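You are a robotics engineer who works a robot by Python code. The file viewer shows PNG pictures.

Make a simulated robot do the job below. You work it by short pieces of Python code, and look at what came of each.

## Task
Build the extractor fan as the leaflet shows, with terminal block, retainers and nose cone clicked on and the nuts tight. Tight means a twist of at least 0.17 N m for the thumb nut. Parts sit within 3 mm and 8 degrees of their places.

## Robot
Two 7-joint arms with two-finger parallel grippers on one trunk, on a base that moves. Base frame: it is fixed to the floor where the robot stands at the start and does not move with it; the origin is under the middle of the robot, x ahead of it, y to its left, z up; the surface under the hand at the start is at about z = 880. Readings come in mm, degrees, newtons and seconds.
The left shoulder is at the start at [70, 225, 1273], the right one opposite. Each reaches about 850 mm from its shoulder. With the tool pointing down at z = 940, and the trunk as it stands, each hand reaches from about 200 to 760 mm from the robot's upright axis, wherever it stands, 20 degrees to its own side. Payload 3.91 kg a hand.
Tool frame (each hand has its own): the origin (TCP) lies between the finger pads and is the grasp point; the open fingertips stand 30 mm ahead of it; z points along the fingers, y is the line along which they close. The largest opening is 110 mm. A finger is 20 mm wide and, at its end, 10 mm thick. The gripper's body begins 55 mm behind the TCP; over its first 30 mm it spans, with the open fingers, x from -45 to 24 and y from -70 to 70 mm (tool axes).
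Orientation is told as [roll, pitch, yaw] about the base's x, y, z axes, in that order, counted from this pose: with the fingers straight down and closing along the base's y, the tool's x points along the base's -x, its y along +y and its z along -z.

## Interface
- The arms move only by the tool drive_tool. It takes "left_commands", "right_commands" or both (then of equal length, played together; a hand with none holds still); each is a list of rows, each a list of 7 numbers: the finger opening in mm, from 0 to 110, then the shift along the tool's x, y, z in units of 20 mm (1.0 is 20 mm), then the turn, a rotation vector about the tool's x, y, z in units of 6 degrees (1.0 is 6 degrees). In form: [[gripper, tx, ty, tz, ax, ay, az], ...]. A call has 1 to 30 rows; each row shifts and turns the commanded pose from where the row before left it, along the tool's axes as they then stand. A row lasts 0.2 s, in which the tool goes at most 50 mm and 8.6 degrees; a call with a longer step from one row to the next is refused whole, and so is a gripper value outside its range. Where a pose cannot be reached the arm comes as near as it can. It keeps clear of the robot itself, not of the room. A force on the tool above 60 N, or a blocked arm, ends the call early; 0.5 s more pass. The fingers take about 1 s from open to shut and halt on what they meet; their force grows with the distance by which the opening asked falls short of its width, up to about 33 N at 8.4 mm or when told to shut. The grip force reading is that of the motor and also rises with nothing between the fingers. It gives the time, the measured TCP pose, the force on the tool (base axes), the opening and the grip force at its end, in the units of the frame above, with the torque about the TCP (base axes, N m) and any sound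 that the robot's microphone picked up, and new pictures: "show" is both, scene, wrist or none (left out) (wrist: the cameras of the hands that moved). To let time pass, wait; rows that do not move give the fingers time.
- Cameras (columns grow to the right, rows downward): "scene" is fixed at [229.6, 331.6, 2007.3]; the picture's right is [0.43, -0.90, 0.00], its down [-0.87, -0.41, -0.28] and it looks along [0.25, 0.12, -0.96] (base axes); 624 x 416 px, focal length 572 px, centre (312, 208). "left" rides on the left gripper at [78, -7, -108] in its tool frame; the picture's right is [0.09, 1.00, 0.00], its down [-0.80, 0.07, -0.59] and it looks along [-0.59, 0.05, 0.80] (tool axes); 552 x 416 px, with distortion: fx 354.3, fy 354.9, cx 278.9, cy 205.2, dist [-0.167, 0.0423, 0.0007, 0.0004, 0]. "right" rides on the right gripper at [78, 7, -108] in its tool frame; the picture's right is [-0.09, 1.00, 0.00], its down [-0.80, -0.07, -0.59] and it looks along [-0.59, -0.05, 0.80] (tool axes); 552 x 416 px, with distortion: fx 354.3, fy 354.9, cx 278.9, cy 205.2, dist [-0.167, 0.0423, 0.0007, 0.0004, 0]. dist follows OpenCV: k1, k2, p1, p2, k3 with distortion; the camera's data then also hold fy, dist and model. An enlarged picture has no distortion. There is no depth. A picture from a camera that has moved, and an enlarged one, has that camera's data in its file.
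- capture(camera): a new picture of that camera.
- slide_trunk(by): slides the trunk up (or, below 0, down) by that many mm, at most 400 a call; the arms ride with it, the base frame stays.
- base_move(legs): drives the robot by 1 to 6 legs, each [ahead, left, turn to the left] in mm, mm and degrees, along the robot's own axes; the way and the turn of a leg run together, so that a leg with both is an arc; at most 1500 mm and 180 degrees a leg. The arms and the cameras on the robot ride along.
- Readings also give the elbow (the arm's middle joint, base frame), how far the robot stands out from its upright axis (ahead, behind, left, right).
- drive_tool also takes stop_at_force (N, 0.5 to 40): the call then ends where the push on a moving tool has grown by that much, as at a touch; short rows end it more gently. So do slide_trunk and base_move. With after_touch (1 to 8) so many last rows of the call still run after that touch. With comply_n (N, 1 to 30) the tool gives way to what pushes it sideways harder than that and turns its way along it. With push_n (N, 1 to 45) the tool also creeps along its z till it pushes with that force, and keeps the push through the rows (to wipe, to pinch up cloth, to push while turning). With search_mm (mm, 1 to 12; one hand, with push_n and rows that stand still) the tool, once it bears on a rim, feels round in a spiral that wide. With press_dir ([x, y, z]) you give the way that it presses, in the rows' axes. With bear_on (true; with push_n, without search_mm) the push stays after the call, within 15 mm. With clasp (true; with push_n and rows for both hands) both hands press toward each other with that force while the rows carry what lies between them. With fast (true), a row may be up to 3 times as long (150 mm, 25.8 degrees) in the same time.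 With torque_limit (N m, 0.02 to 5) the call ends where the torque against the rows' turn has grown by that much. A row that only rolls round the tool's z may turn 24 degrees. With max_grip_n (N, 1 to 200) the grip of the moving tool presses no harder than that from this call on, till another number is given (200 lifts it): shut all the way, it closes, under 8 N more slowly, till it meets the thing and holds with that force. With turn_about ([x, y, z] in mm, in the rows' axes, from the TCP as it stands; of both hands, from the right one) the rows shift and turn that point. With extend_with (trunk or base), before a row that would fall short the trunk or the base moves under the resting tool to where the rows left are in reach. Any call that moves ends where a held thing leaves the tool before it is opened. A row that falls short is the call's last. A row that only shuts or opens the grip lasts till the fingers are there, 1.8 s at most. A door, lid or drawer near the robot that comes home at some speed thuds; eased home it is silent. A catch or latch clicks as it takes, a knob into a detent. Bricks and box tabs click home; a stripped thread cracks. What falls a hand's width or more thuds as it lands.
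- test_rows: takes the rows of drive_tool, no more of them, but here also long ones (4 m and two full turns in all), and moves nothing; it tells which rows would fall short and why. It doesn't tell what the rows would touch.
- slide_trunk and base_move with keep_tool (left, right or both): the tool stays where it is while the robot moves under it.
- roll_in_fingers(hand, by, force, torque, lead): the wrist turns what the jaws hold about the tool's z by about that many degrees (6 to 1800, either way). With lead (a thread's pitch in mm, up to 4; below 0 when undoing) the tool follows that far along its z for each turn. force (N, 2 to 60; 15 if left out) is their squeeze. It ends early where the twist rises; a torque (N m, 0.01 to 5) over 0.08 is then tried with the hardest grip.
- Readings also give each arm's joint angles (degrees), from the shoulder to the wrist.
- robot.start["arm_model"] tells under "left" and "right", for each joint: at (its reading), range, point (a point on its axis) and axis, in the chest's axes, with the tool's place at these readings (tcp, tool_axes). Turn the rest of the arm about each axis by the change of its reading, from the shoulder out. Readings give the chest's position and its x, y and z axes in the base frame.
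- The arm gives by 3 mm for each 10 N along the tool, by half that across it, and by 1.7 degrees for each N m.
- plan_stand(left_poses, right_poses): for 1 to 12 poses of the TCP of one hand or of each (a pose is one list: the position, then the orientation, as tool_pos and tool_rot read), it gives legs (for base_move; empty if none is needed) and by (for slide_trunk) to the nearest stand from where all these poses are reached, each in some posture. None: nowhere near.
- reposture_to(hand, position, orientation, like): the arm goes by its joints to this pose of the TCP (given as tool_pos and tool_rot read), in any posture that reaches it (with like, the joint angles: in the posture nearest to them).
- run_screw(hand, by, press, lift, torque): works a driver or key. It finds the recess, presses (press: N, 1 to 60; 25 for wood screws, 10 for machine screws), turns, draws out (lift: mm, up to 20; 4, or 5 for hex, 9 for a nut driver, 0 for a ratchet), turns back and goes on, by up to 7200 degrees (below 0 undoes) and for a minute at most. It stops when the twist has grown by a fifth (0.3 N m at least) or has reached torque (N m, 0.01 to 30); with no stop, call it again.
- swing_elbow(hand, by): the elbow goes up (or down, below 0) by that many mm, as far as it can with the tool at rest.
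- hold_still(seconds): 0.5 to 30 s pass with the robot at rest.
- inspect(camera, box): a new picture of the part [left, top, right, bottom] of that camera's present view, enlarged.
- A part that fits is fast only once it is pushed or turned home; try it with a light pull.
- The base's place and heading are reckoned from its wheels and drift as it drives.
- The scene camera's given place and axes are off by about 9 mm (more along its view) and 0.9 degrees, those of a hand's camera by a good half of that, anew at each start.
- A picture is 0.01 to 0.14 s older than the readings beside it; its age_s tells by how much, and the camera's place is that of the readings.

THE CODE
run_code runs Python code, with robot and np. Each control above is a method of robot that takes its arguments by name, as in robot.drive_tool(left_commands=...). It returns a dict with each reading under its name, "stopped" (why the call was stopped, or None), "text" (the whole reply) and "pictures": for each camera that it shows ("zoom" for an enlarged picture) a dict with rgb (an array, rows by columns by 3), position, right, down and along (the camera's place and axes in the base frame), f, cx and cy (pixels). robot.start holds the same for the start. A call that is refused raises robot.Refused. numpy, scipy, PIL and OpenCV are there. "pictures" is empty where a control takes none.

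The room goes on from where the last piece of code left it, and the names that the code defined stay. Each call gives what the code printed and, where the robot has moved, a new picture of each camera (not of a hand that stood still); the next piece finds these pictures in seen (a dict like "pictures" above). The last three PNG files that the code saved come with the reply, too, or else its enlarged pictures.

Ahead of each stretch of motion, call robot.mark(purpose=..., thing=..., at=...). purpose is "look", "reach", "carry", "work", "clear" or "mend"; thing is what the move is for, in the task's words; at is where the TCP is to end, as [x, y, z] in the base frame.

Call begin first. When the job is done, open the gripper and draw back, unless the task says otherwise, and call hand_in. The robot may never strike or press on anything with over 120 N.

Request:
begin()

```text
The code runs in /workdir/runs/start0.
time: 0.0
left_tool_pos: [311.2, 408.0, 1200.9]
left_tool_rot: [-0.1, 0.1, 0.0]
left_contact_force: [-0.3, 0.7, -0.2]
left_moment: [-0.01, -0.04, 0.01]
left_grip_width: 109.9
left_grasp_force: 0.0
left_joint angles: [21.9, 135.7, -8.5, 125.4, -76.8, 44.3, 118.1]
left_elbow: [8.0, 436.5, 1474.8]
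right_tool_pos: [439.7, 64.3, 1315.5]
right_tool_rot: [-0.2, 0.1, 0.0]
right_contact_force: [0.4, -1.2, -1.0]
right_moment: [-0.01, -0.03, 0.0]
right_grip_width: 110.0
right_grasp_force: 0.1
right_joint angles: [151.0, -11.1, -120.0, 67.8, -83.8, 70.2, 155.1]
right_elbow: [220.4, -150.5, 1523.6]
trunk travel left (down, up): [-768.0, 172.0]
robot x, y, heading: [1.5, -2.7, 0.0]
stands out: [489.0, 265.0, 517.0, 287.0]
chest position: [3.8, 3.0, 1273.8]
chest axes: [[1.0, 0.0, -0.0027], [0.0, 1.0, -0.0022], [0.0027, 0.0022, 1.0]]
at 0 s; pictures: scene, right, left
```

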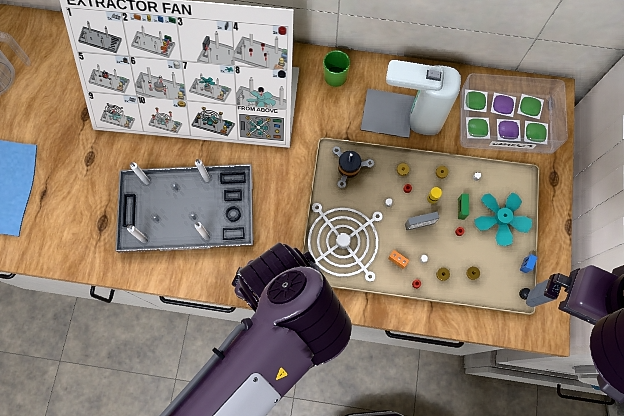

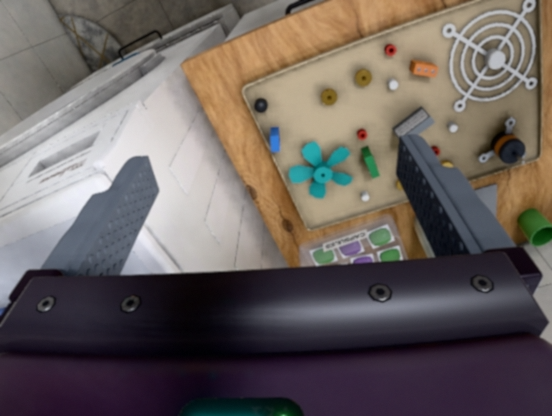

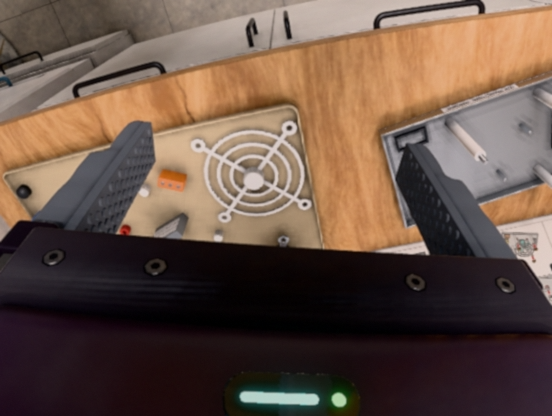

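```python
from PIL import Image
import os
def save(p,name,scale=1):
    im=Image.fromarray(np.asarray(p['rgb']).astype('uint8'))
    if scale!=1: im=im.resize((int(im.width*scale),int(im.height*scale)),Image.LANCZOS)
    im.save(name)
def zoom(cam,box,name=None,scale=1):
    r=robot.inspect(camera=cam,box=box)
    p=r['pictures']['zoom']
    if name: save(p,name,scale)
    return p
print(robot.start.keys())
print(robot.start['arm_model'])
p=zoom('scene',[60,0,300,160],'leaf.png')
print(p['rgb'].shape,{k:v for k,v in p.items() if k!='rgb'})
p=zoom('scene',[300,130,560,320],'tray.png')
p=zoom('scene',[105,150,265,260],'base.png')
```

```text
dict_keys(['stopped', 'text', 'time', 'left_tool_pos', 'left_tool_rot', 'left_contact_force', 'left_moment', 'left_grip_width', 'left_grasp_force', 'left_joint angles', 'left_elbow', 'right_tool_pos', 'right_tool_rot', 'right_contact_force', 'right_moment', 'right_grip_width', 'right_grasp_force', 'right_joint angles', 'right_elbow', 'trunk travel left (down, up)', 'robot x, y, heading', 'stands out', 'chest position', 'chest axes', 'pictures', 'arm_model'])
{'left': {'at': [21.88, 135.7, -8.52, 125.38, -76.81, 44.33, 118.15], 'range': [[-66.0, 170.0], [-23.0, 147.0], [-147.0, 147.0], [2.0, 144.0], [-84.0, 84.0], [-115.0, 115.0], [-172.0, 172.0]], 'point': [[66.5, 152.2, 0.7], [66.5, 222.2, 0.9], [42.4, 284.9, 60.7], [5.1, 433.4, 205.9], [278.1, 355.5, 174.2], [303.0, 401.8, 120.7], [303.2, 402.0, 65.7]], 'axis': [[0.0, -1.0, -0.0022], [0.9269, -0.0008, 0.3752], [0.2686, -0.6969, -0.665], [0.1219, 0.7094, -0.6942], [-0.3343, -0.6292, -0.7017], [-0.8821, 0.4711, -0.0022], [-0.0038, -0.0025, 1.0]], 'slides': [False, False, False, False, False, False, False], 'tcp': [303.7, 402.3, -69.3], 'tool_axes': [[-1.0, -0.0007, -0.0038], [-0.0007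, 1.0, 0.0025], [0.0038, 0.0025, -1.0]]}, 'right': {'at': [151.0, -11.09, -120.0, 67.77, -83.82, 70.17, 155.12], 'range': [[-66.0, 170.0], [-23.0, 147.0], [-147.0, 147.0], [2.0, 144.0], [-84.0, 84.0], [-115.0, 115.0], [-172.0, 172.0]], 'point': [[66.5, -157.8, 0.0], [66.5, -227.8, -0.1], [109.1, -210.6, 77.3], [215.7, -153.6, 250.2], [367.2, 88.4, 260.1], [431.3, 58.8, 234.9], [431.6, 59.0, 179.9]], 'axis': [[0.0, -1.0, -0.0022], [0.8759, 0.0011, -0.4825], [0.4734, 0.1904, 0.86], [-0.8049, 0.49, 0.3346], [0.3029, -0.1456, 0.9418], [0.4206, 0.9072, 0.0049], [0.0051, 0.0031, -1.0]], 'slides': [False, False, False, False, False, False, False], 'tcp': [432.3, 59.4, 44.9], 'tool_axes': [[-1.0, -0.0002, -0.0051], [-0.0002, 1.0, 0.0031], [0.0051, 0.0031, -1.0]]}}
(416, 624, 3) {'position': array([ 229.6,  331.6, 2007.3]), 'right': array([ 0.4309, -0.9024,  0.    ]), 'down': array([-0.8675, -0.4143, -0.2752]), 'along': array([ 0.2483,  0.1186, -0.9614]), 'f': 1485.8, 'cx': 655.2, 'cy': 540.8, 'age_s': 0.032}
at 0 s; pictures: leaf.png, tray.png, base.png
```

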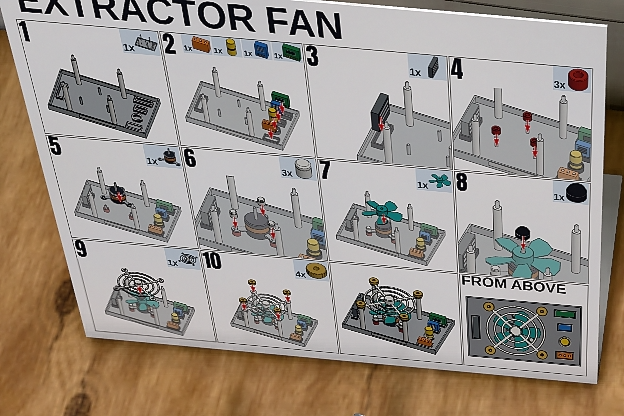

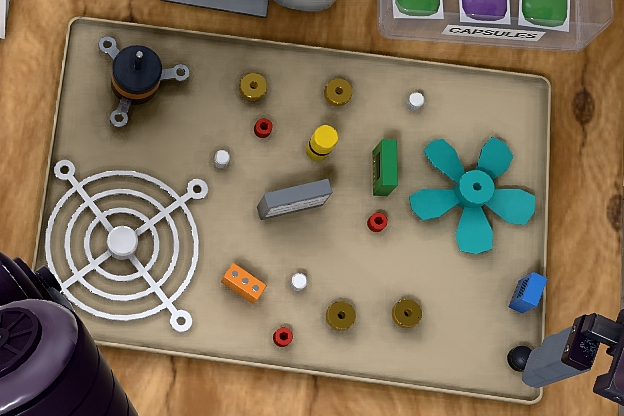

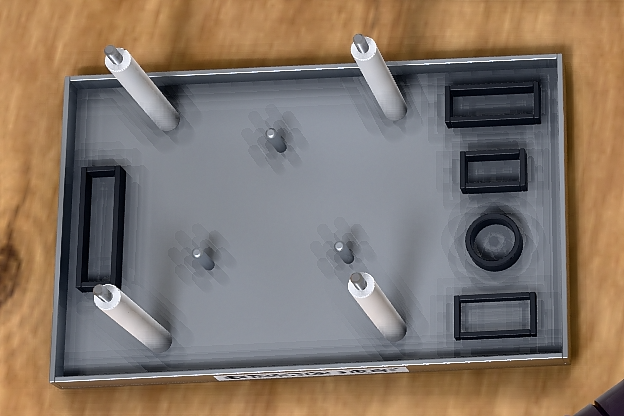

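```python
zoom('scene',[65,4,180,60],'l1.png',1.7)
zoom('scene',[175,12,295,72],'l2.png',1.7)
zoom('scene',[76,48,188,102],'l3.png',1.7)
```

```text
at 0 s; pictures: l1.png, l2.png, l3.png
```

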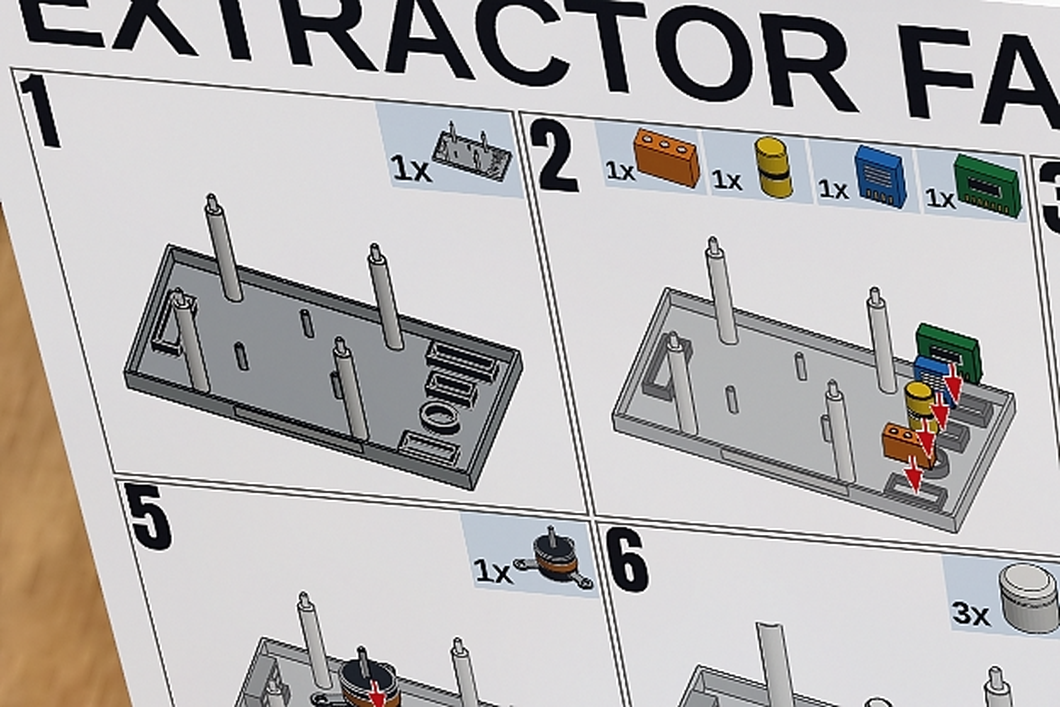

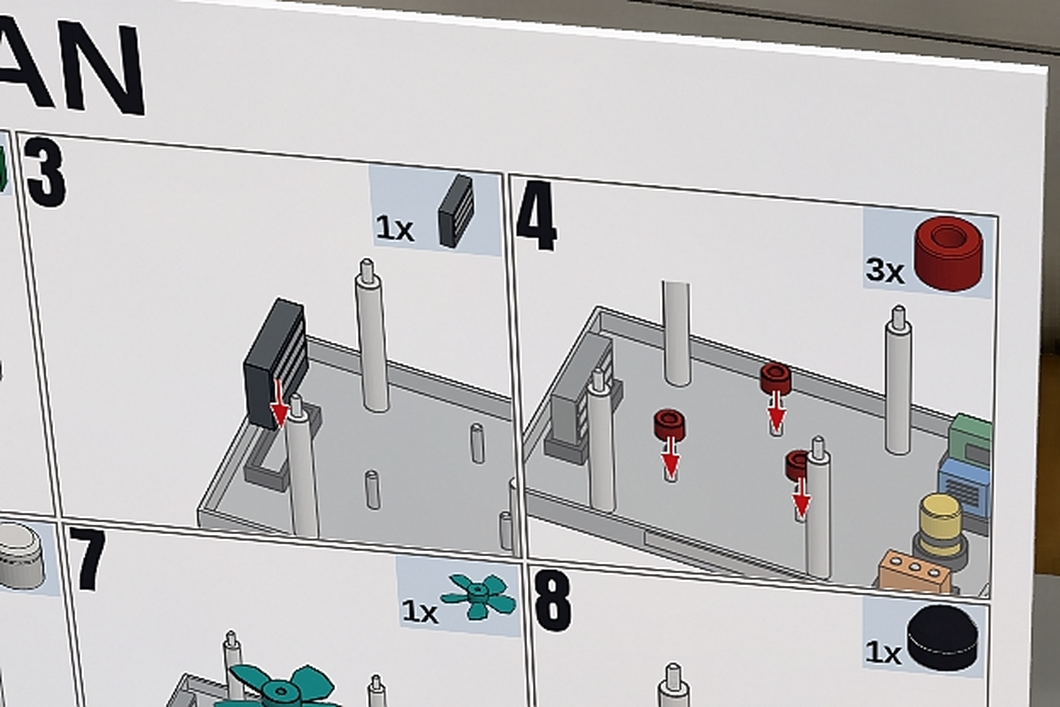

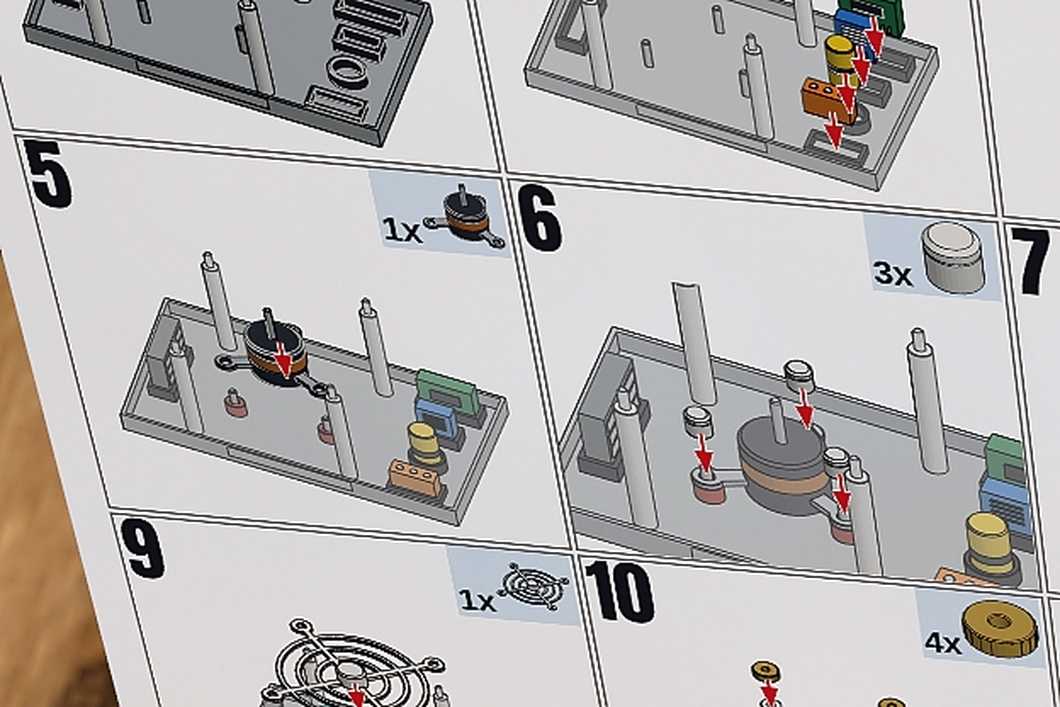

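```python
zoom('scene',[180,58,295,112],'l4.png',1.7)
zoom('scene',[84,88,194,140],'l5.png',1.7)
zoom('scene',[185,97,293,150],'l6.png',1.7)
```

```text
at 0 s; pictures: l4.png, l5.png, l6.png
```

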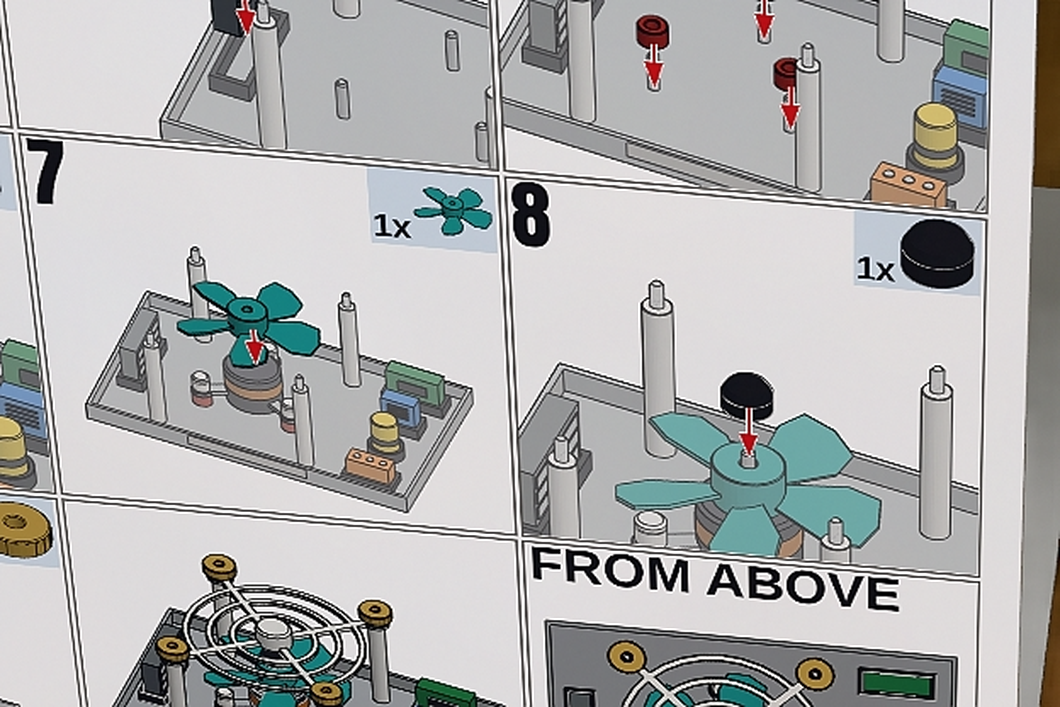

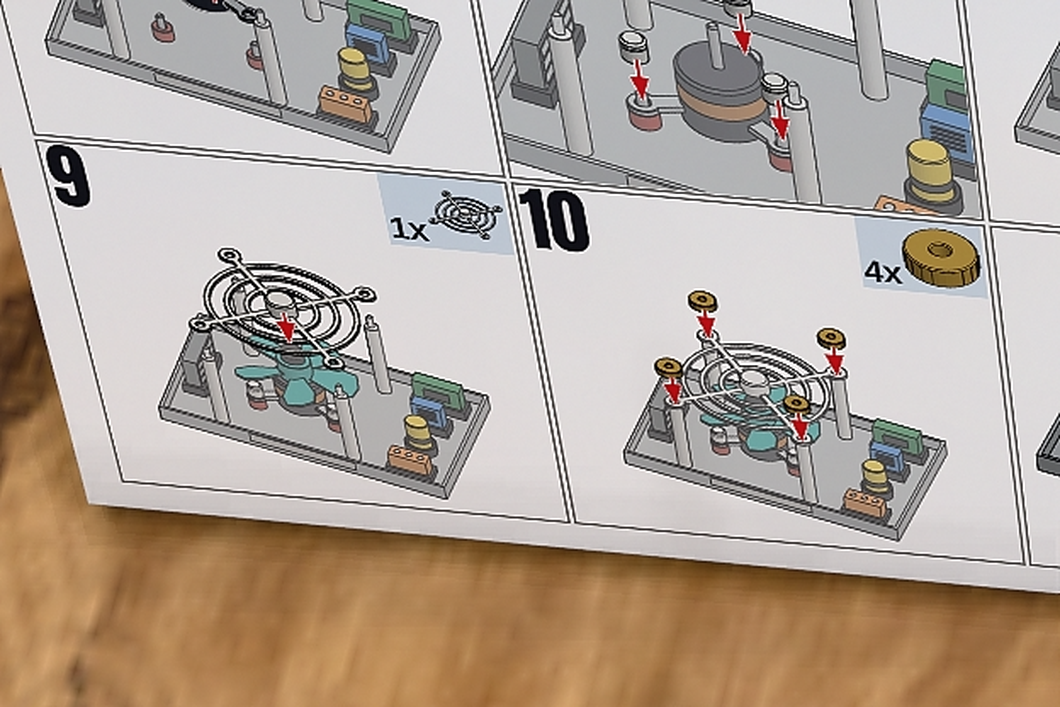

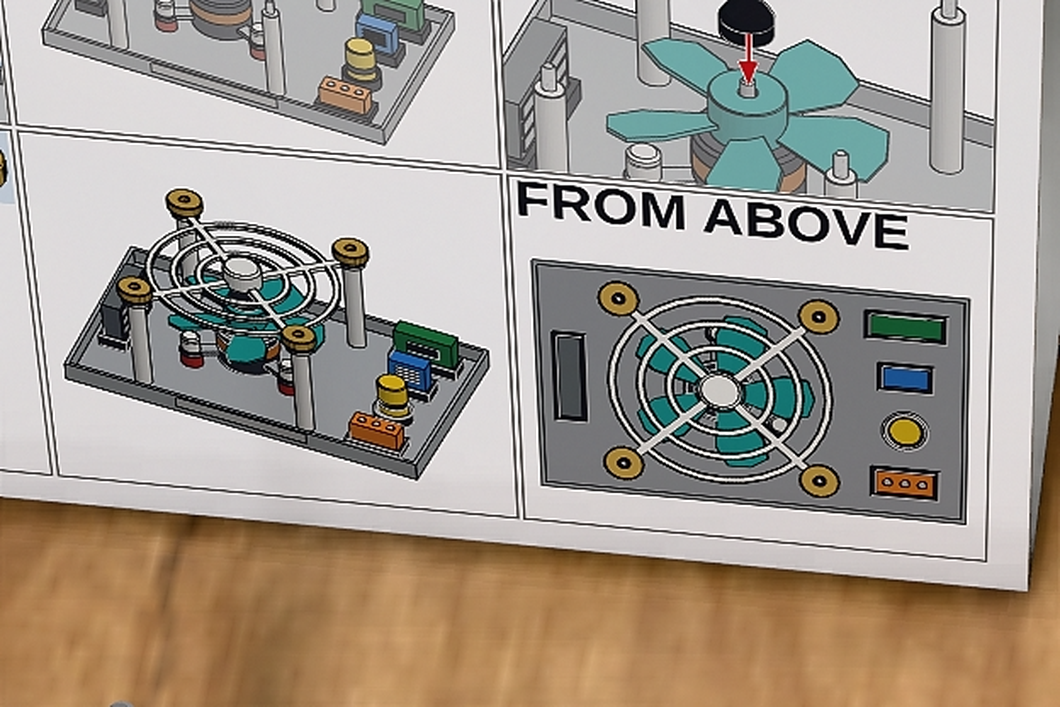

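```python
zoom('scene',[125,10,185,50],'l1.png',1.7)
zoom('scene',[180,18,240,58],'l2.png',1.7)
zoom('scene',[185,105,245,145],'l3.png',1.7)
```

```text
at 0 s; pictures: l1.png, l2.png, l3.png
```

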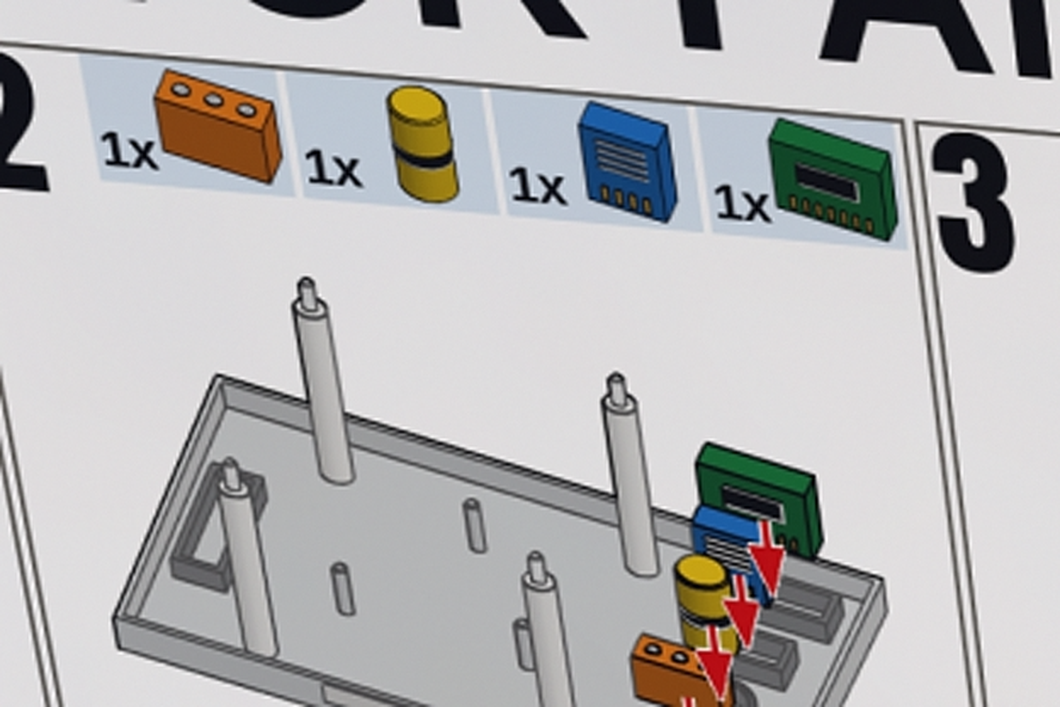

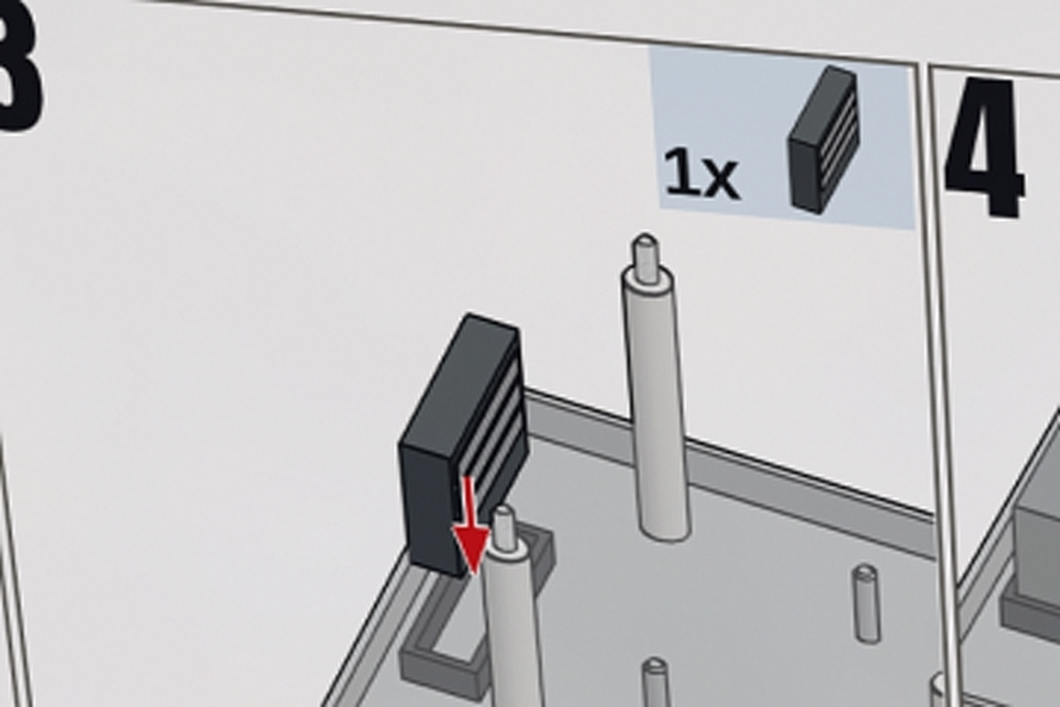

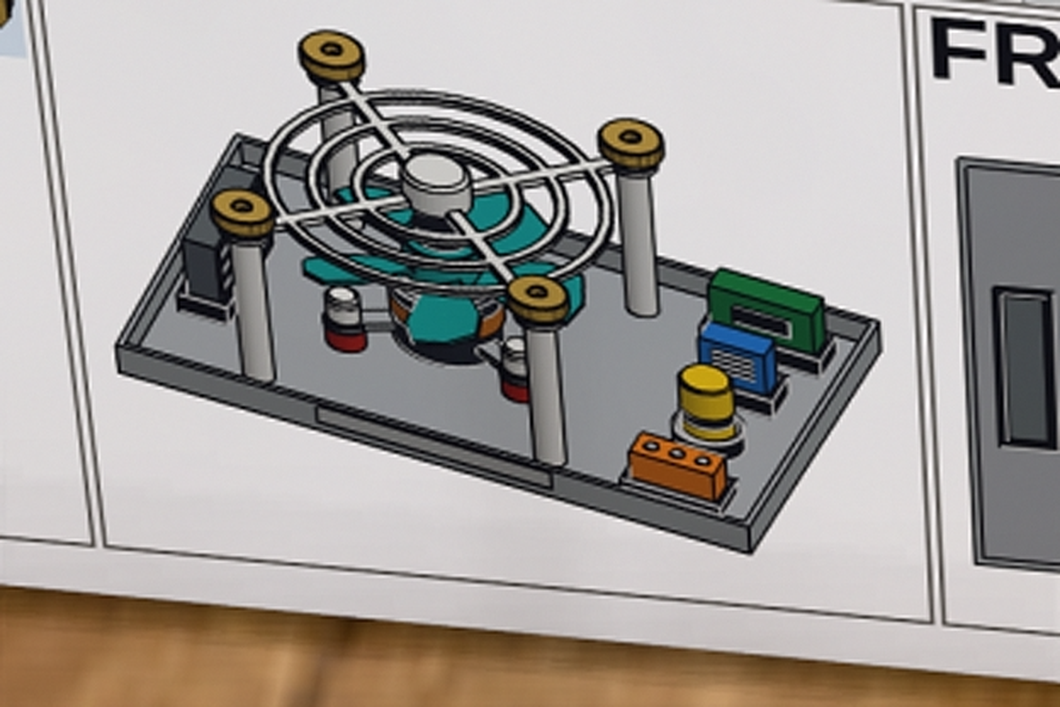

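```python
zoom('scene',[385,155,490,225],'l1.png',1.7)
zoom('scene',[380,205,500,295],'l2.png',1.7)
zoom('scene',[450,180,570,315],'l3.png',1.7)
```

```text
at 0 s; pictures: l1.png, l2.png, l3.png
```

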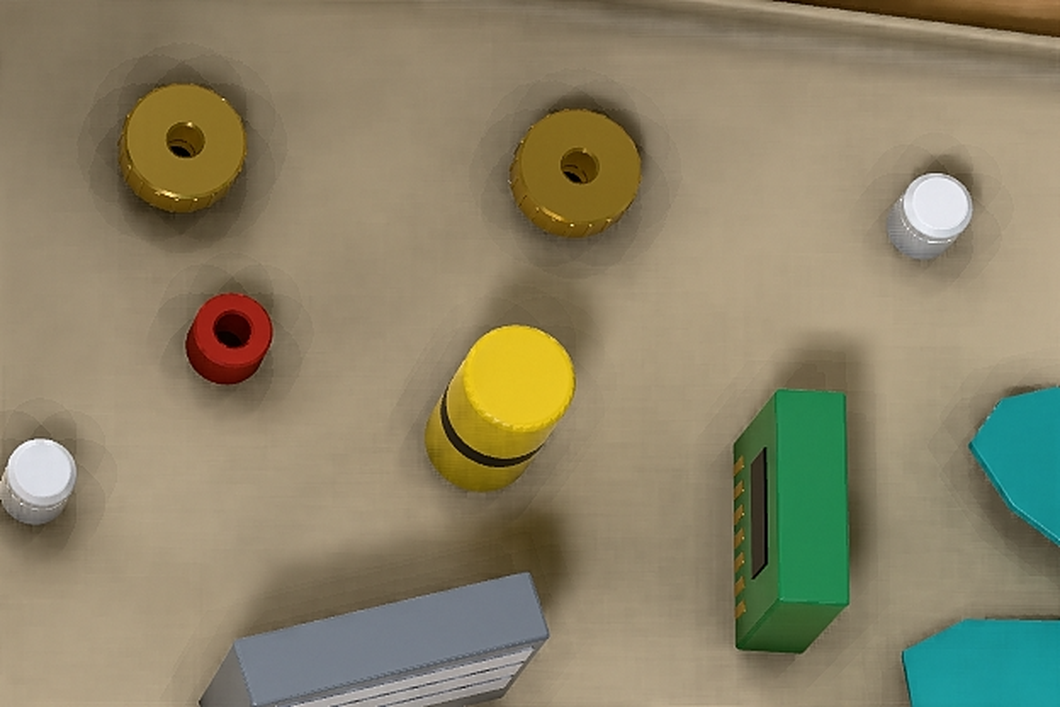

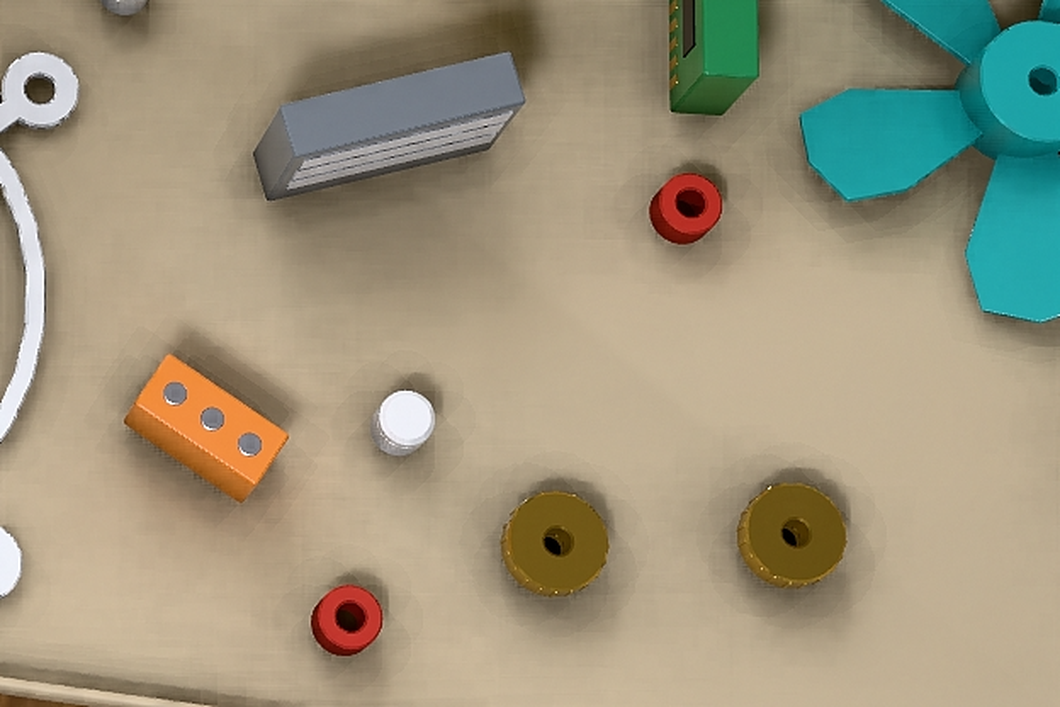

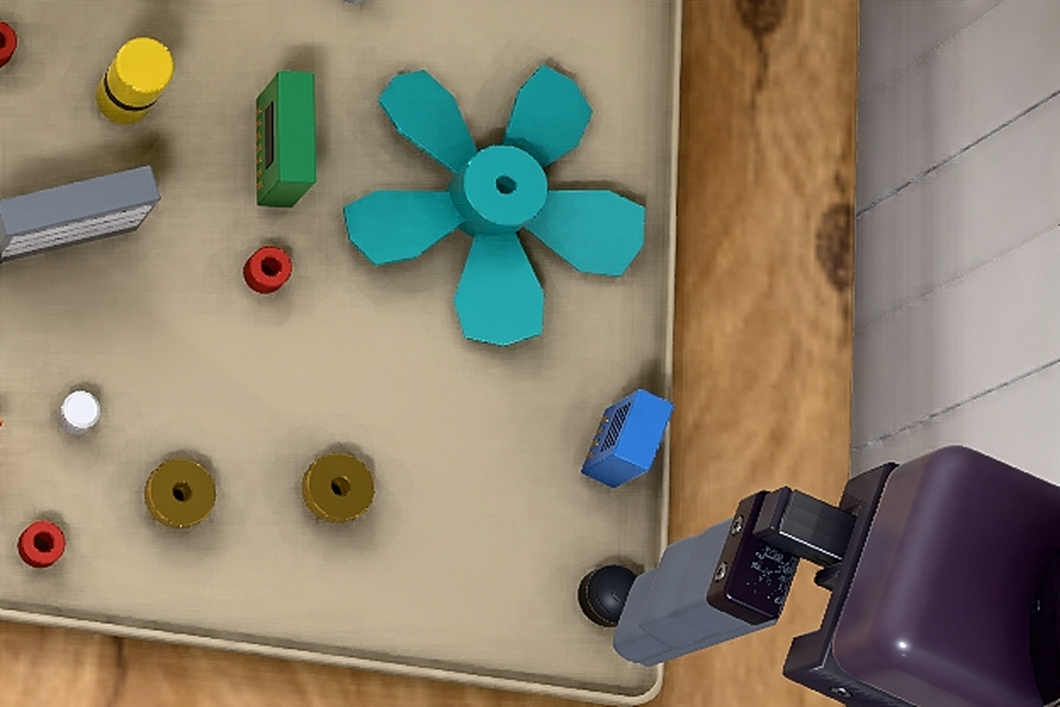

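```python
import cv2
from scipy.spatial.transform import Rotation as Rot
from scipy.optimize import least_squares
S0=robot.start['pictures']
for k,v in S0.items(): print(k,{a:b for a,b in v.items() if a!='rgb'})
def ray(p,u,v):
    if 'dist' in p and p['dist'] is not None:
        K=np.array([[p['f'],0,p['cx']],[0,p.get('fy',p['f']),p['cy']],[0,0,1.]])
        x,y=cv2.undistortPointsIter(np.array([[[u,v]]],float),K,np.array(p['dist'],float),None,None,(3,100,1e-9))[0,0]
    else:
        x=(u-p['cx'])/p['f'];y=(v-p['cy'])/p.get('fy',p['f'])
    d=np.array(p['along'])+x*np.array(p['right'])+y*np.array(p['down'])
    return np.array(p['position'],float),d/np.linalg.norm(d)
def onz(p,u,v,z):
    o,d=ray(p,u,v); return o+d*(z-o[2])/d[2]
def proj(p,X):
    d=np.asarray(X,float)-p['position']
    z=d@p['along'];x=d@p['right']/z;y=d@p['down']/z
    if 'dist' in p and p['dist'] is not None:
        k1,k2,p1,p2,k3=p['dist'];r2=x*x+y*y;g=1+k1*r2+k2*r2*r2+k3*r2**3
        x,y=x*g+2*p1*x*y+p2*(r2+2*x*x),y*g+p1*(r2+2*y*y)+2*p2*x*y
    return np.stack([p['f']*x+p['cx'],p.get('fy',p['f'])*y+p['cy']],-1)
sc=S0['scene']
pts=dict(bTL=(122,170),bTR=(249,165),bBR=(251,243),bBL=(118,249),trayTL=(320,139),trayTR=(539,166),trayBR=(535,314),
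 orange=(398,259),yellow=(435,194),blue=(528,262),green=(464,205),grey=(423,219),cone=(524,293),fan=(505,215),motor=(349,160),guard=(343,241),
 edge1=(0,272),edge2=(570,356),edge3=(575,80),leafL=(93,130),leafR=(290,147),cup=(336,68))
for k,(u,v) in pts.items(): print(k,onz(sc,u,v,885).round(0))
```

```text
scene {'position': array([ 229.6,  331.6, 2007.3]), 'right': array([ 0.4309, -0.9024,  0.    ]), 'down': array([-0.8675, -0.4143, -0.2752]), 'along': array([ 0.2483,  0.1186, -0.9614]), 'f': 571.5, 'cx': 312.0, 'cy': 208.0, 'age_s': 0.032}
right {'position': array([ 361.5,   71.2, 1424.2]), 'right': array([ 0.0881,  0.9961, -0.0021]), 'down': array([ 0.801 , -0.0696,  0.5946]), 'along': array([ 0.5922, -0.0541, -0.804 ]), 'f': 354.3, 'cx': 278.9, 'cy': 205.2, 'fy': 354.9, 'dist': array([-0.167 ,  0.0423,  0.0007,  0.0004,  0.    ]), 'model': 'radial', 'age_s': 0.047}
left {'position': array([ 233.1,  400.2, 1307.2]), 'right': array([-8.910e-02,  9.961e-01,  1.000e-04]), 'down': array([0.8017, 0.0716, 0.5933]), 'along': array([ 0.591,  0.053, -0.805]), 'f': 354.3, 'cx': 278.9, 'cy': 205.2, 'fy': 354.9, 'dist': array([-0.167 ,  0.0423,  0.0007,  0.0004,  0.    ]), 'model': 'radial', 'age_s': 0.025}
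bTL [423. 863. 885.]
bTR [547. 629. 885.]
bBR [401. 549. 885.]
bBL [275. 784. 885.]
trayTL [664. 520. 885.]
trayTR [806.  82. 885.]
trayBR [513. -12. 885.]
orange [498. 270. 885.]
yellow [656. 255. 885.]
blue [604.  34. 885.]
green [659. 192. 885.]
grey [596. 257. 885.]
cone [542.  21. 885.]
fan [675. 109. 885.]
motor [647. 445. 885.]
guard [484. 384. 885.]
edge1 [134. 971. 885.]
edge2 [467. -99. 885.]
edge3 [1029.   77.  885.]
leafL [474. 964. 885.]
leafR [620. 569. 885.]
cup [831. 560. 885.]
at 0 s; pictures: none, as the robot has not moved
```

```python
P={}
def Z(cam,box,key,scale=1.7):
    p=zoom(cam,box,key+'.png',scale); p['scale']=scale; P[key]=p; return p
Z('scene',[108,148,264,252],'s_base')
Z('left',[375,70,552,230],'l_base')
Z('right',[240,10,552,245],'r_tray')
for k in ['s_base','l_base','r_tray']: print(P[k]['rgb'].shape,P[k]['f'],P[k]['cx'],P[k]['cy'])
```

```text
(416, 624, 3) 2285.9 816.0 240.0
(417, 552, 3) 816.4 -194.0 354.2
(417, 552, 3) 545.1 63.4 349.4
at 0 s; pictures: s_base.png, l_base.png, r_tray.png
```

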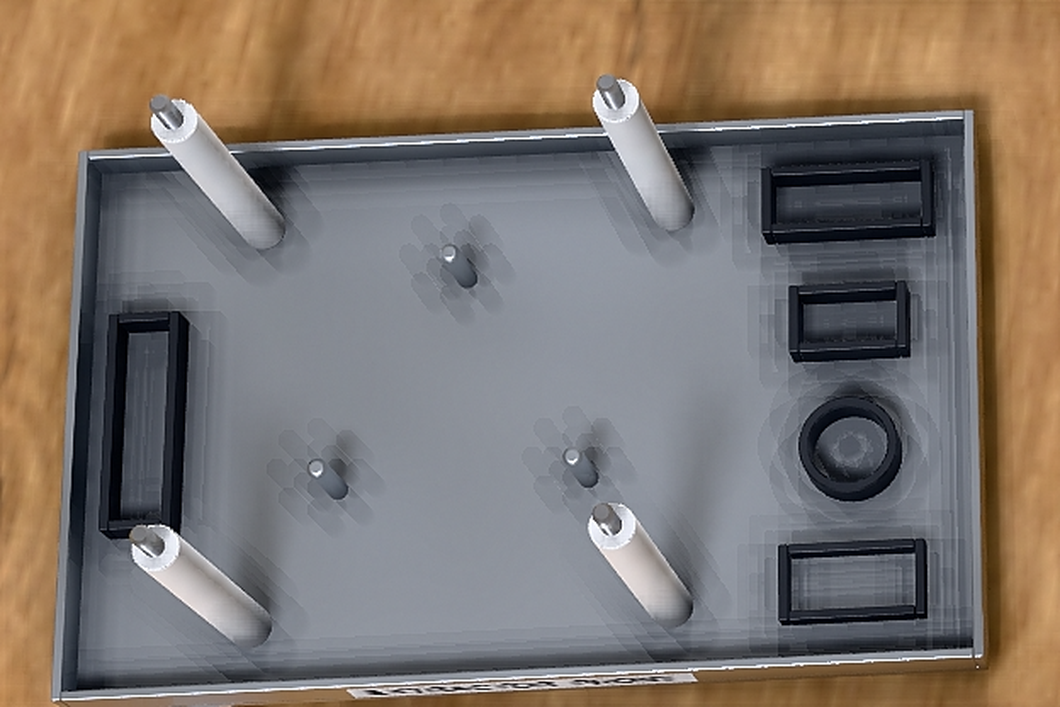

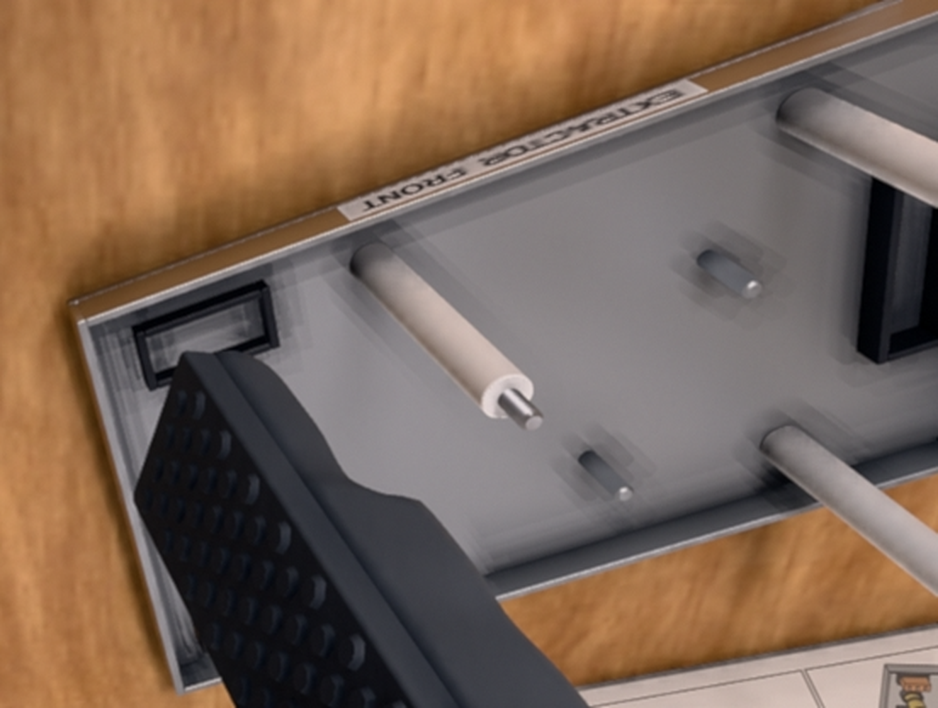

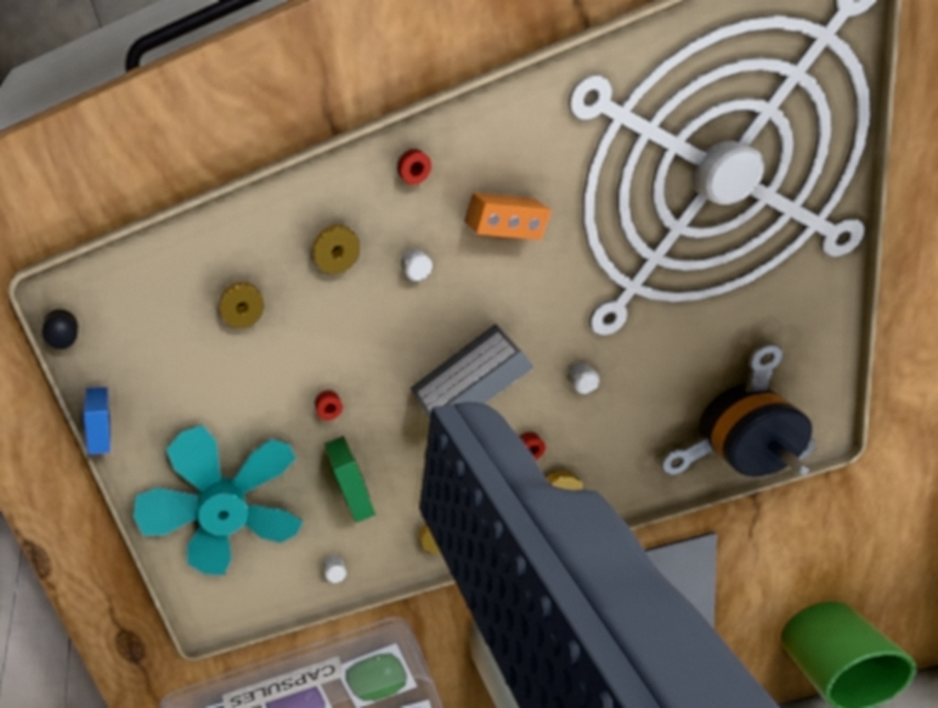

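```python
def R_(key,u,v):
    p=P[key];s=p['scale']; return ray(p,(u+0.5)/s-0.5,(v+0.5)/s-0.5)
def OZ(key,u,v,z):
    o,d=R_(key,u,v); return o+d*(z-o[2])/d[2]
def HT(key,b,t,z0):
    B=OZ(key,*b,z0);o,d=R_(key,*t)
    s=((B-o)[:2]@d[:2])/(d[:2]@d[:2]);T=o+s*d
    return B.round(1),T.round(1)
def tri(obs):
    A=np.zeros((3,3));b=np.zeros(3)
    for o,d in obs:
        M=np.eye(3)-np.outer(d,d);A+=M;b+=M@o
    X=np.linalg.solve(A,b)
    return X,[round(float(np.linalg.norm(np.cross(X-o,d))),2) for o,d in obs]
for n,b,t,t2 in [('BL',(263,228),(174,121),(160,103)),('BR',(672,209),(616,99),(607,83)),('FL',(249,625),(156,548),(141,534)),('FR',(670,605),(612,526),(603,512))]:
    print(n,HT('s_base',b,t,884),HT('s_base',b,t2,884)[1])
for n,b,t in [('pB',(467,277),(450,252)),('pL',(337,489),(317,467)),('pR',(588,477),(572,456))]:
    print(n,HT('s_base',b,t,884))
print(HT('l_base',(375,263),(507,395),884),HT('l_base',(375,263),(533,421),884))
print(tri([R_('s_base',603,512),R_('l_base',533,421)]))
print(tri([R_('s_base',317,467),R_('l_base',752,289)]))
print(tri([R_('s_base',450,252),R_('l_base',626,493)]))
for n,c in [('green',(848,195)),('blue',(849,315)),('yel',(850,443)),('or',(852,578)),('grey',(141,420))]: print(n,OZ('s_base',*c,894).round(1))
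for c in [(80,152),(972,111),(980,652),(53,694)]: print(OZ('s_base',*c,896).round(1))
print(robot.plan_stand(left_poses=[[350,800,935,0,0,28],[604,34,935,0,0,0],[735,190,925,0,0,18],[647,445,935,0,0,18],[542,21,925,0,0,18],[675,109,925,0,0,18]]))
```

```text
BL (array([423.6, 804. , 884. ]), array([424.4, 803.7, 976.6])) [424.7 803.6 990.5]
BR (array([482.7, 694.5, 884. ]), array([483.5, 693.9, 978.1])) [483.5 694.  990.9]
FL (array([314.3, 745.5, 884. ]), array([315.1, 745.3, 976.1])) [315.6 745.2 990.4]
FR (array([373.4, 636. , 884. ]), array([374.1, 635.6, 977.1])) [374.5 635.4 991.5]
pB (array([436.7, 740.3, 884. ]), array([437. , 740.1, 907.5]))
pL (array([361.8, 742.7, 884. ]), array([362.2, 742.6, 907.9]))
pR (array([397.4, 676.8, 884. ]), array([397.4, 676.8, 907.8]))
(array([388.9, 641.2, 884. ]), array([389.4, 640.8, 972.6])) (array([388.9, 641.2, 884. ]), array([389.5, 640.8, 986.8]))
(array([ 375.59573112,  627.57175711, 1008.30450861]), [4.49, 4.49])
(array([365.53680205, 732.60097966, 926.85397752]), [6.27, 6.27])
(array([436.90736522, 729.42616389, 928.30184567]), [4.79, 4.79])
green [507.4 645.3 894. ]
blue [473.8 627.3 894. ]
yel [438.6 608.5 894. ]
or [402.3 588.8 894. ]
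grey [354.  802.3 894. ]
[418.7 861.3 896. ]
[547.  623.3 896. ]
[398.5 544.2 896. ]
[271.  782.2 896. ]
{'stopped': None, 'text': 'legs: [[150.0, 75.0, 0.0]]\nby: 0.0', 'legs': [[150.0, 75.0, 0.0]], 'by': 0.0, 'pictures': {}}
at 0 s; pictures: scene
```

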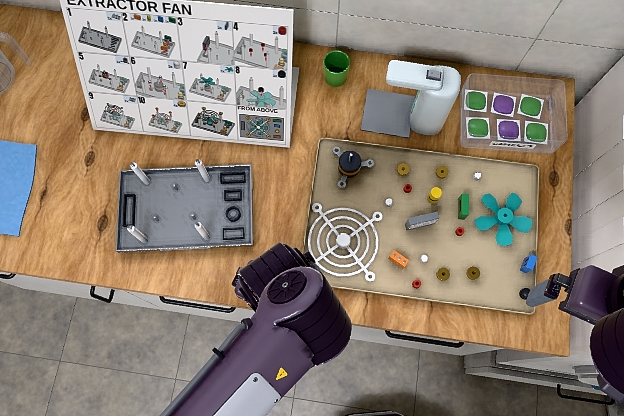

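```python
AM=robot.start['arm_model']
R0=np.diag([-1.,1,-1])
def Rtool(rpy): return Rot.from_euler('xyz',rpy,degrees=True).as_matrix()@R0
def rpy_of(R): return Rot.from_matrix(R@R0.T).as_euler('xyz',degrees=True)
def fk(hand,q,full=False):
    m=AM[hand];R=np.eye(3);t=np.zeros(3);pts=[];axs=[]
    for i in range(7):
        a=np.array(m['axis'][i]);a/=np.linalg.norm(a);p=np.array(m['point'][i])
        pts.append(R@p+t);axs.append(R@a)
        Ri=Rot.from_rotvec(a*np.radians(q[i]-m['at'][i])).as_matrix()
        t=R@(p-Ri@p)+t;R=R@Ri
    T=R@np.array(m['tcp'])+t;A=R@np.array(m['tool_axes']).T
    return (T,A,np.array(pts),np.array(axs)) if full else (T,A)
def ik(hand,T,A,q0,it=80):
    rg=np.array(AM[hand]['range']);q=np.array(q0,float);mid=rg.mean(1);half=(rg[:,1]-rg[:,0])/2
    for k in range(it):
        t,a,pts,axs=fk(hand,q,True)
        e=np.r_[T-t,200*Rot.from_matrix(A@a.T).as_rotvec()]
        J=np.vstack([np.cross(axs,t-pts).T,200*axs.T])*np.pi/180
        Ji=J.T@np.linalg.inv(J@J.T+0.02*np.eye(6))
        s=(q-mid)/half;g=-6*np.sign(s)*np.abs(s)**6*(k<it-12)
        dq=Ji@e+(np.eye(7)-Ji@J)@g
        dq*=min(1,15/max(1e-9,np.abs(dq).max()))
        q=np.clip(q+dq,rg[:,0],rg[:,1])
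    t,a=fk(hand,q)
    return q,np.linalg.norm(T-t)+200*np.linalg.norm(Rot.from_matrix(A@a.T).as_rotvec()),np.minimum(q-rg[:,0],rg[:,1]-q)
parts0=dict(orange=(398,259),yellow=(435,194),blue=(528,262),green=(464,205),grey=(423,219),cone=(524,293),fan=(505,215),motor=(349,160),guard=(343,241),
 sp1=(416,283),sp2=(460,231),sp3=(408,188),re1=(424,258),re2=(389,202),re3=(477,175),n1=(443,274),n2=(473,273),n3=(403,169),n4=(442,172))
W0={k:onz(sc,*v,900) for k,v in parts0.items()}
n_=np.array([.955,.297,0]);t_=np.array([-.297,.955,0])
for k,v in W0.items(): print(k,v.round(0),round(v@n_),round(v@t_))
def trial(N,Tl,head,zc,poses,hand='left'):
    c=N*n_+Tl*t_+[0,0,zc];Rc=Rot.from_euler('z',head,degrees=True).as_matrix();out=[]
    for name,X,yaw in poses:
        q,e,m=ik(hand,Rc.T@(np.array(X)-c),Rc.T@Rtool([0,0,yaw]),AM[hand]['at'])
        out.append((name,round(e,1),round(m.min()),int(m.argmin())+1,q.round(0).tolist()))
    return out
poses=[(k,[*W0[k][:2],920],17) for k in ['blue','cone','fan','re3','n4','motor','orange']]+[('greyslot',[354,802,930],28),('greenslot',[507,645,930],28),('nutFL',[314,745,1010],28),('nutBL',[424,804,1010],28),('nutFRhi',[374,636,1100],28)]
for N,Tl,hd,zc in [(100,0,17,1273),(100,0,17,1200),(100,50,5,1200)]:
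    print(N,Tl,hd,zc)
    for o in trial(N,Tl,hd,zc,poses): print('  ',o)
```

```text
orange [494. 271. 900.] 553 112
yellow [650. 256. 900.] 697 51
blue [599.  38. 900.] 583 -141
green [653. 194. 900.] 682 -9
grey [591. 258. 900.] 641 71
cone [538.  25. 900.] 521 -136
fan [669. 112. 900.] 673 -92
motor [642. 444. 900.] 744 233
guard [481. 383. 900.] 573 223
sp1 [466. 221. 900.] 510 72
sp2 [600. 182. 900.] 627 -5
sp3 [638. 310. 900.] 701 107
re1 [518. 225. 900.] 562 61
re2 [594. 333. 900.] 666 142
re3 [725. 193. 900.] 750 -31
n1 [505. 180. 900.] 536 22
n2 [532. 128. 900.] 546 -36
n3 [671. 335. 900.] 741 121
n4 [700. 261. 900.] 746 41
100 0 17 1273
   ('blue', np.float64(448.0), 0, 1, [-66.0, 147.0, 70.0, 91.0, -66.0, 6.0, 172.0])
   ('cone', np.float64(408.7), 0, 1, [-66.0, 147.0, 73.0, 101.0, -69.0, 2.0, 172.0])
   ('fan', np.float64(463.3), 0, 1, [-66.0, 147.0, 59.0, 78.0, -56.0, 17.0, 172.0])
   ('re3', np.float64(470.2), 0, 1, [-66.0, 147.0, 52.0, 65.0, -53.0, 25.0, 162.0])
   ('n4', np.float64(394.3), 0, 1, [-66.0, 147.0, 49.0, 65.0, -52.0, 26.0, 156.0])
   ('motor', np.float64(238.2), 0, 1, [-66.0, 147.0, 34.0, 60.0, -45.0, 35.0, 142.0])
   ('orange', np.float64(118.3), 0, 1, [-66.0, 147.0, 49.0, 104.0, -54.0, 9.0, 167.0])
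   ('greyslot', np.float64(75.6), 0, 1, [-66.0, 132.0, -5.0, 48.0, -14.0, 53.0, 132.0])
   ('greenslot', np.float64(61.9), 0, 1, [-66.0, 146.0, 12.0, 61.0, -31.0, 43.0, 140.0])
   ('nutFL', np.float64(0.0), 26, 2, [-38.0, 121.0, -2.0, 72.0, -54.0, 36.0, 105.0])
   ('nutBL', np.float64(73.8), 0, 1, [-66.0, 139.0, -8.0, 38.0, -10.0, 66.0, 141.0])
   ('nutFRhi', np.float64(0.0), 18, 2, [-23.0, 129.0, 3.0, 91.0, -64.0, 35.0, 119.0])
100 0 17 1200
   ('blue', np.float64(405.1), 0, 1, [-66.0, 147.0, 75.0, 90.0, -71.0, 12.0, 172.0])
   ('cone', np.float64(358.0), 0, 1, [-66.0, 147.0, 78.0, 100.0, -75.0, 8.0, 172.0])
   ('fan', np.float64(425.3), 0, 1, [-66.0, 147.0, 65.0, 76.0, -65.0, 21.0, 169.0])
   ('re3', np.float64(435.3), 0, 1, [-66.0, 147.0, 57.0, 63.0, -62.0, 28.0, 158.0])
   ('n4', np.float64(355.5), 0, 1, [-66.0, 147.0, 54.0, 63.0, -62.0, 29.0, 151.0])
   ('motor', np.float64(186.8), 0, 1, [-66.0, 147.0, 41.0, 59.0, -58.0, 36.0, 134.0])
   ('orange', np.float64(50.3), 0, 1, [-66.0, 147.0, 59.0, 106.0, -65.0, 13.0, 165.0])
   ('greyslot', np.float64(0.0), 5, 1, [-61.0, 132.0, -4.0, 50.0, -33.0, 55.0, 117.0])
   ('greenslot', np.float64(0.0), 2, 1, [-64.0, 143.0, 21.0, 61.0, -51.0, 42.0, 127.0])
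   ('nutFL', np.float64(0.0), 20, 2, [-28.0, 127.0, -8.0, 72.0, -59.0, 43.0, 103.0])
   ('nutBL', np.float64(0.0), 2, 1, [-64.0, 141.0, -10.0, 37.0, -22.0, 72.0, 131.0])
   ('nutFRhi', np.float64(0.0), 11, 2, [-18.0, 136.0, 1.0, 87.0, -69.0, 45.0, 115.0])
100 50 5 1200
   ('blue', np.float64(349.1), 0, 1, [-66.0, 147.0, 74.0, 87.0, -73.0, 12.0, 172.0])
   ('cone', np.float64(317.4), 0, 1, [-66.0, 147.0, 78.0, 97.0, -76.0, 8.0, 172.0])
   ('fan', np.float64(353.1), 0, 1, [-66.0, 147.0, 62.0, 74.0, -65.0, 22.0, 172.0])
   ('re3', np.float64(349.2), 0, 1, [-66.0, 147.0, 53.0, 62.0, -62.0, 30.0, 161.0])
   ('n4', np.float64(255.1), 0, 1, [-66.0, 147.0, 51.0, 64.0, -63.0, 30.0, 155.0])
   ('motor', np.float64(28.9), 0, 1, [-66.0, 147.0, 39.0, 69.0, -59.0, 31.0, 140.0])
   ('orange', np.float64(13.6), 0, 1, [-66.0, 143.0, 58.0, 113.0, -67.0, 11.0, 172.0])
   ('greyslot', np.float64(0.0), 28, 5, [-26.0, 114.0, -17.0, 66.0, -56.0, 37.0, 102.0])
   ('greenslot', np.float64(0.0), 20, 1, [-46.0, 126.0, 13.0, 78.0, -56.0, 31.0, 130.0])
   ('nutFL', np.float64(0.0), 22, 2, [7.0, 125.0, -40.0, 89.0, -60.0, 36.0, 107.0])
   ('nutBL', np.float64(0.0), 20, 2, [-40.0, 127.0, -11.0, 55.0, -53.0, 55.0, 108.0])
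   ('nutFRhi', np.float64(0.0), 12, 2, [7.0, 135.0, -21.0, 102.0, -69.0, 41.0, 121.0])
at 0 s; pictures: none, as the robot has not moved
```

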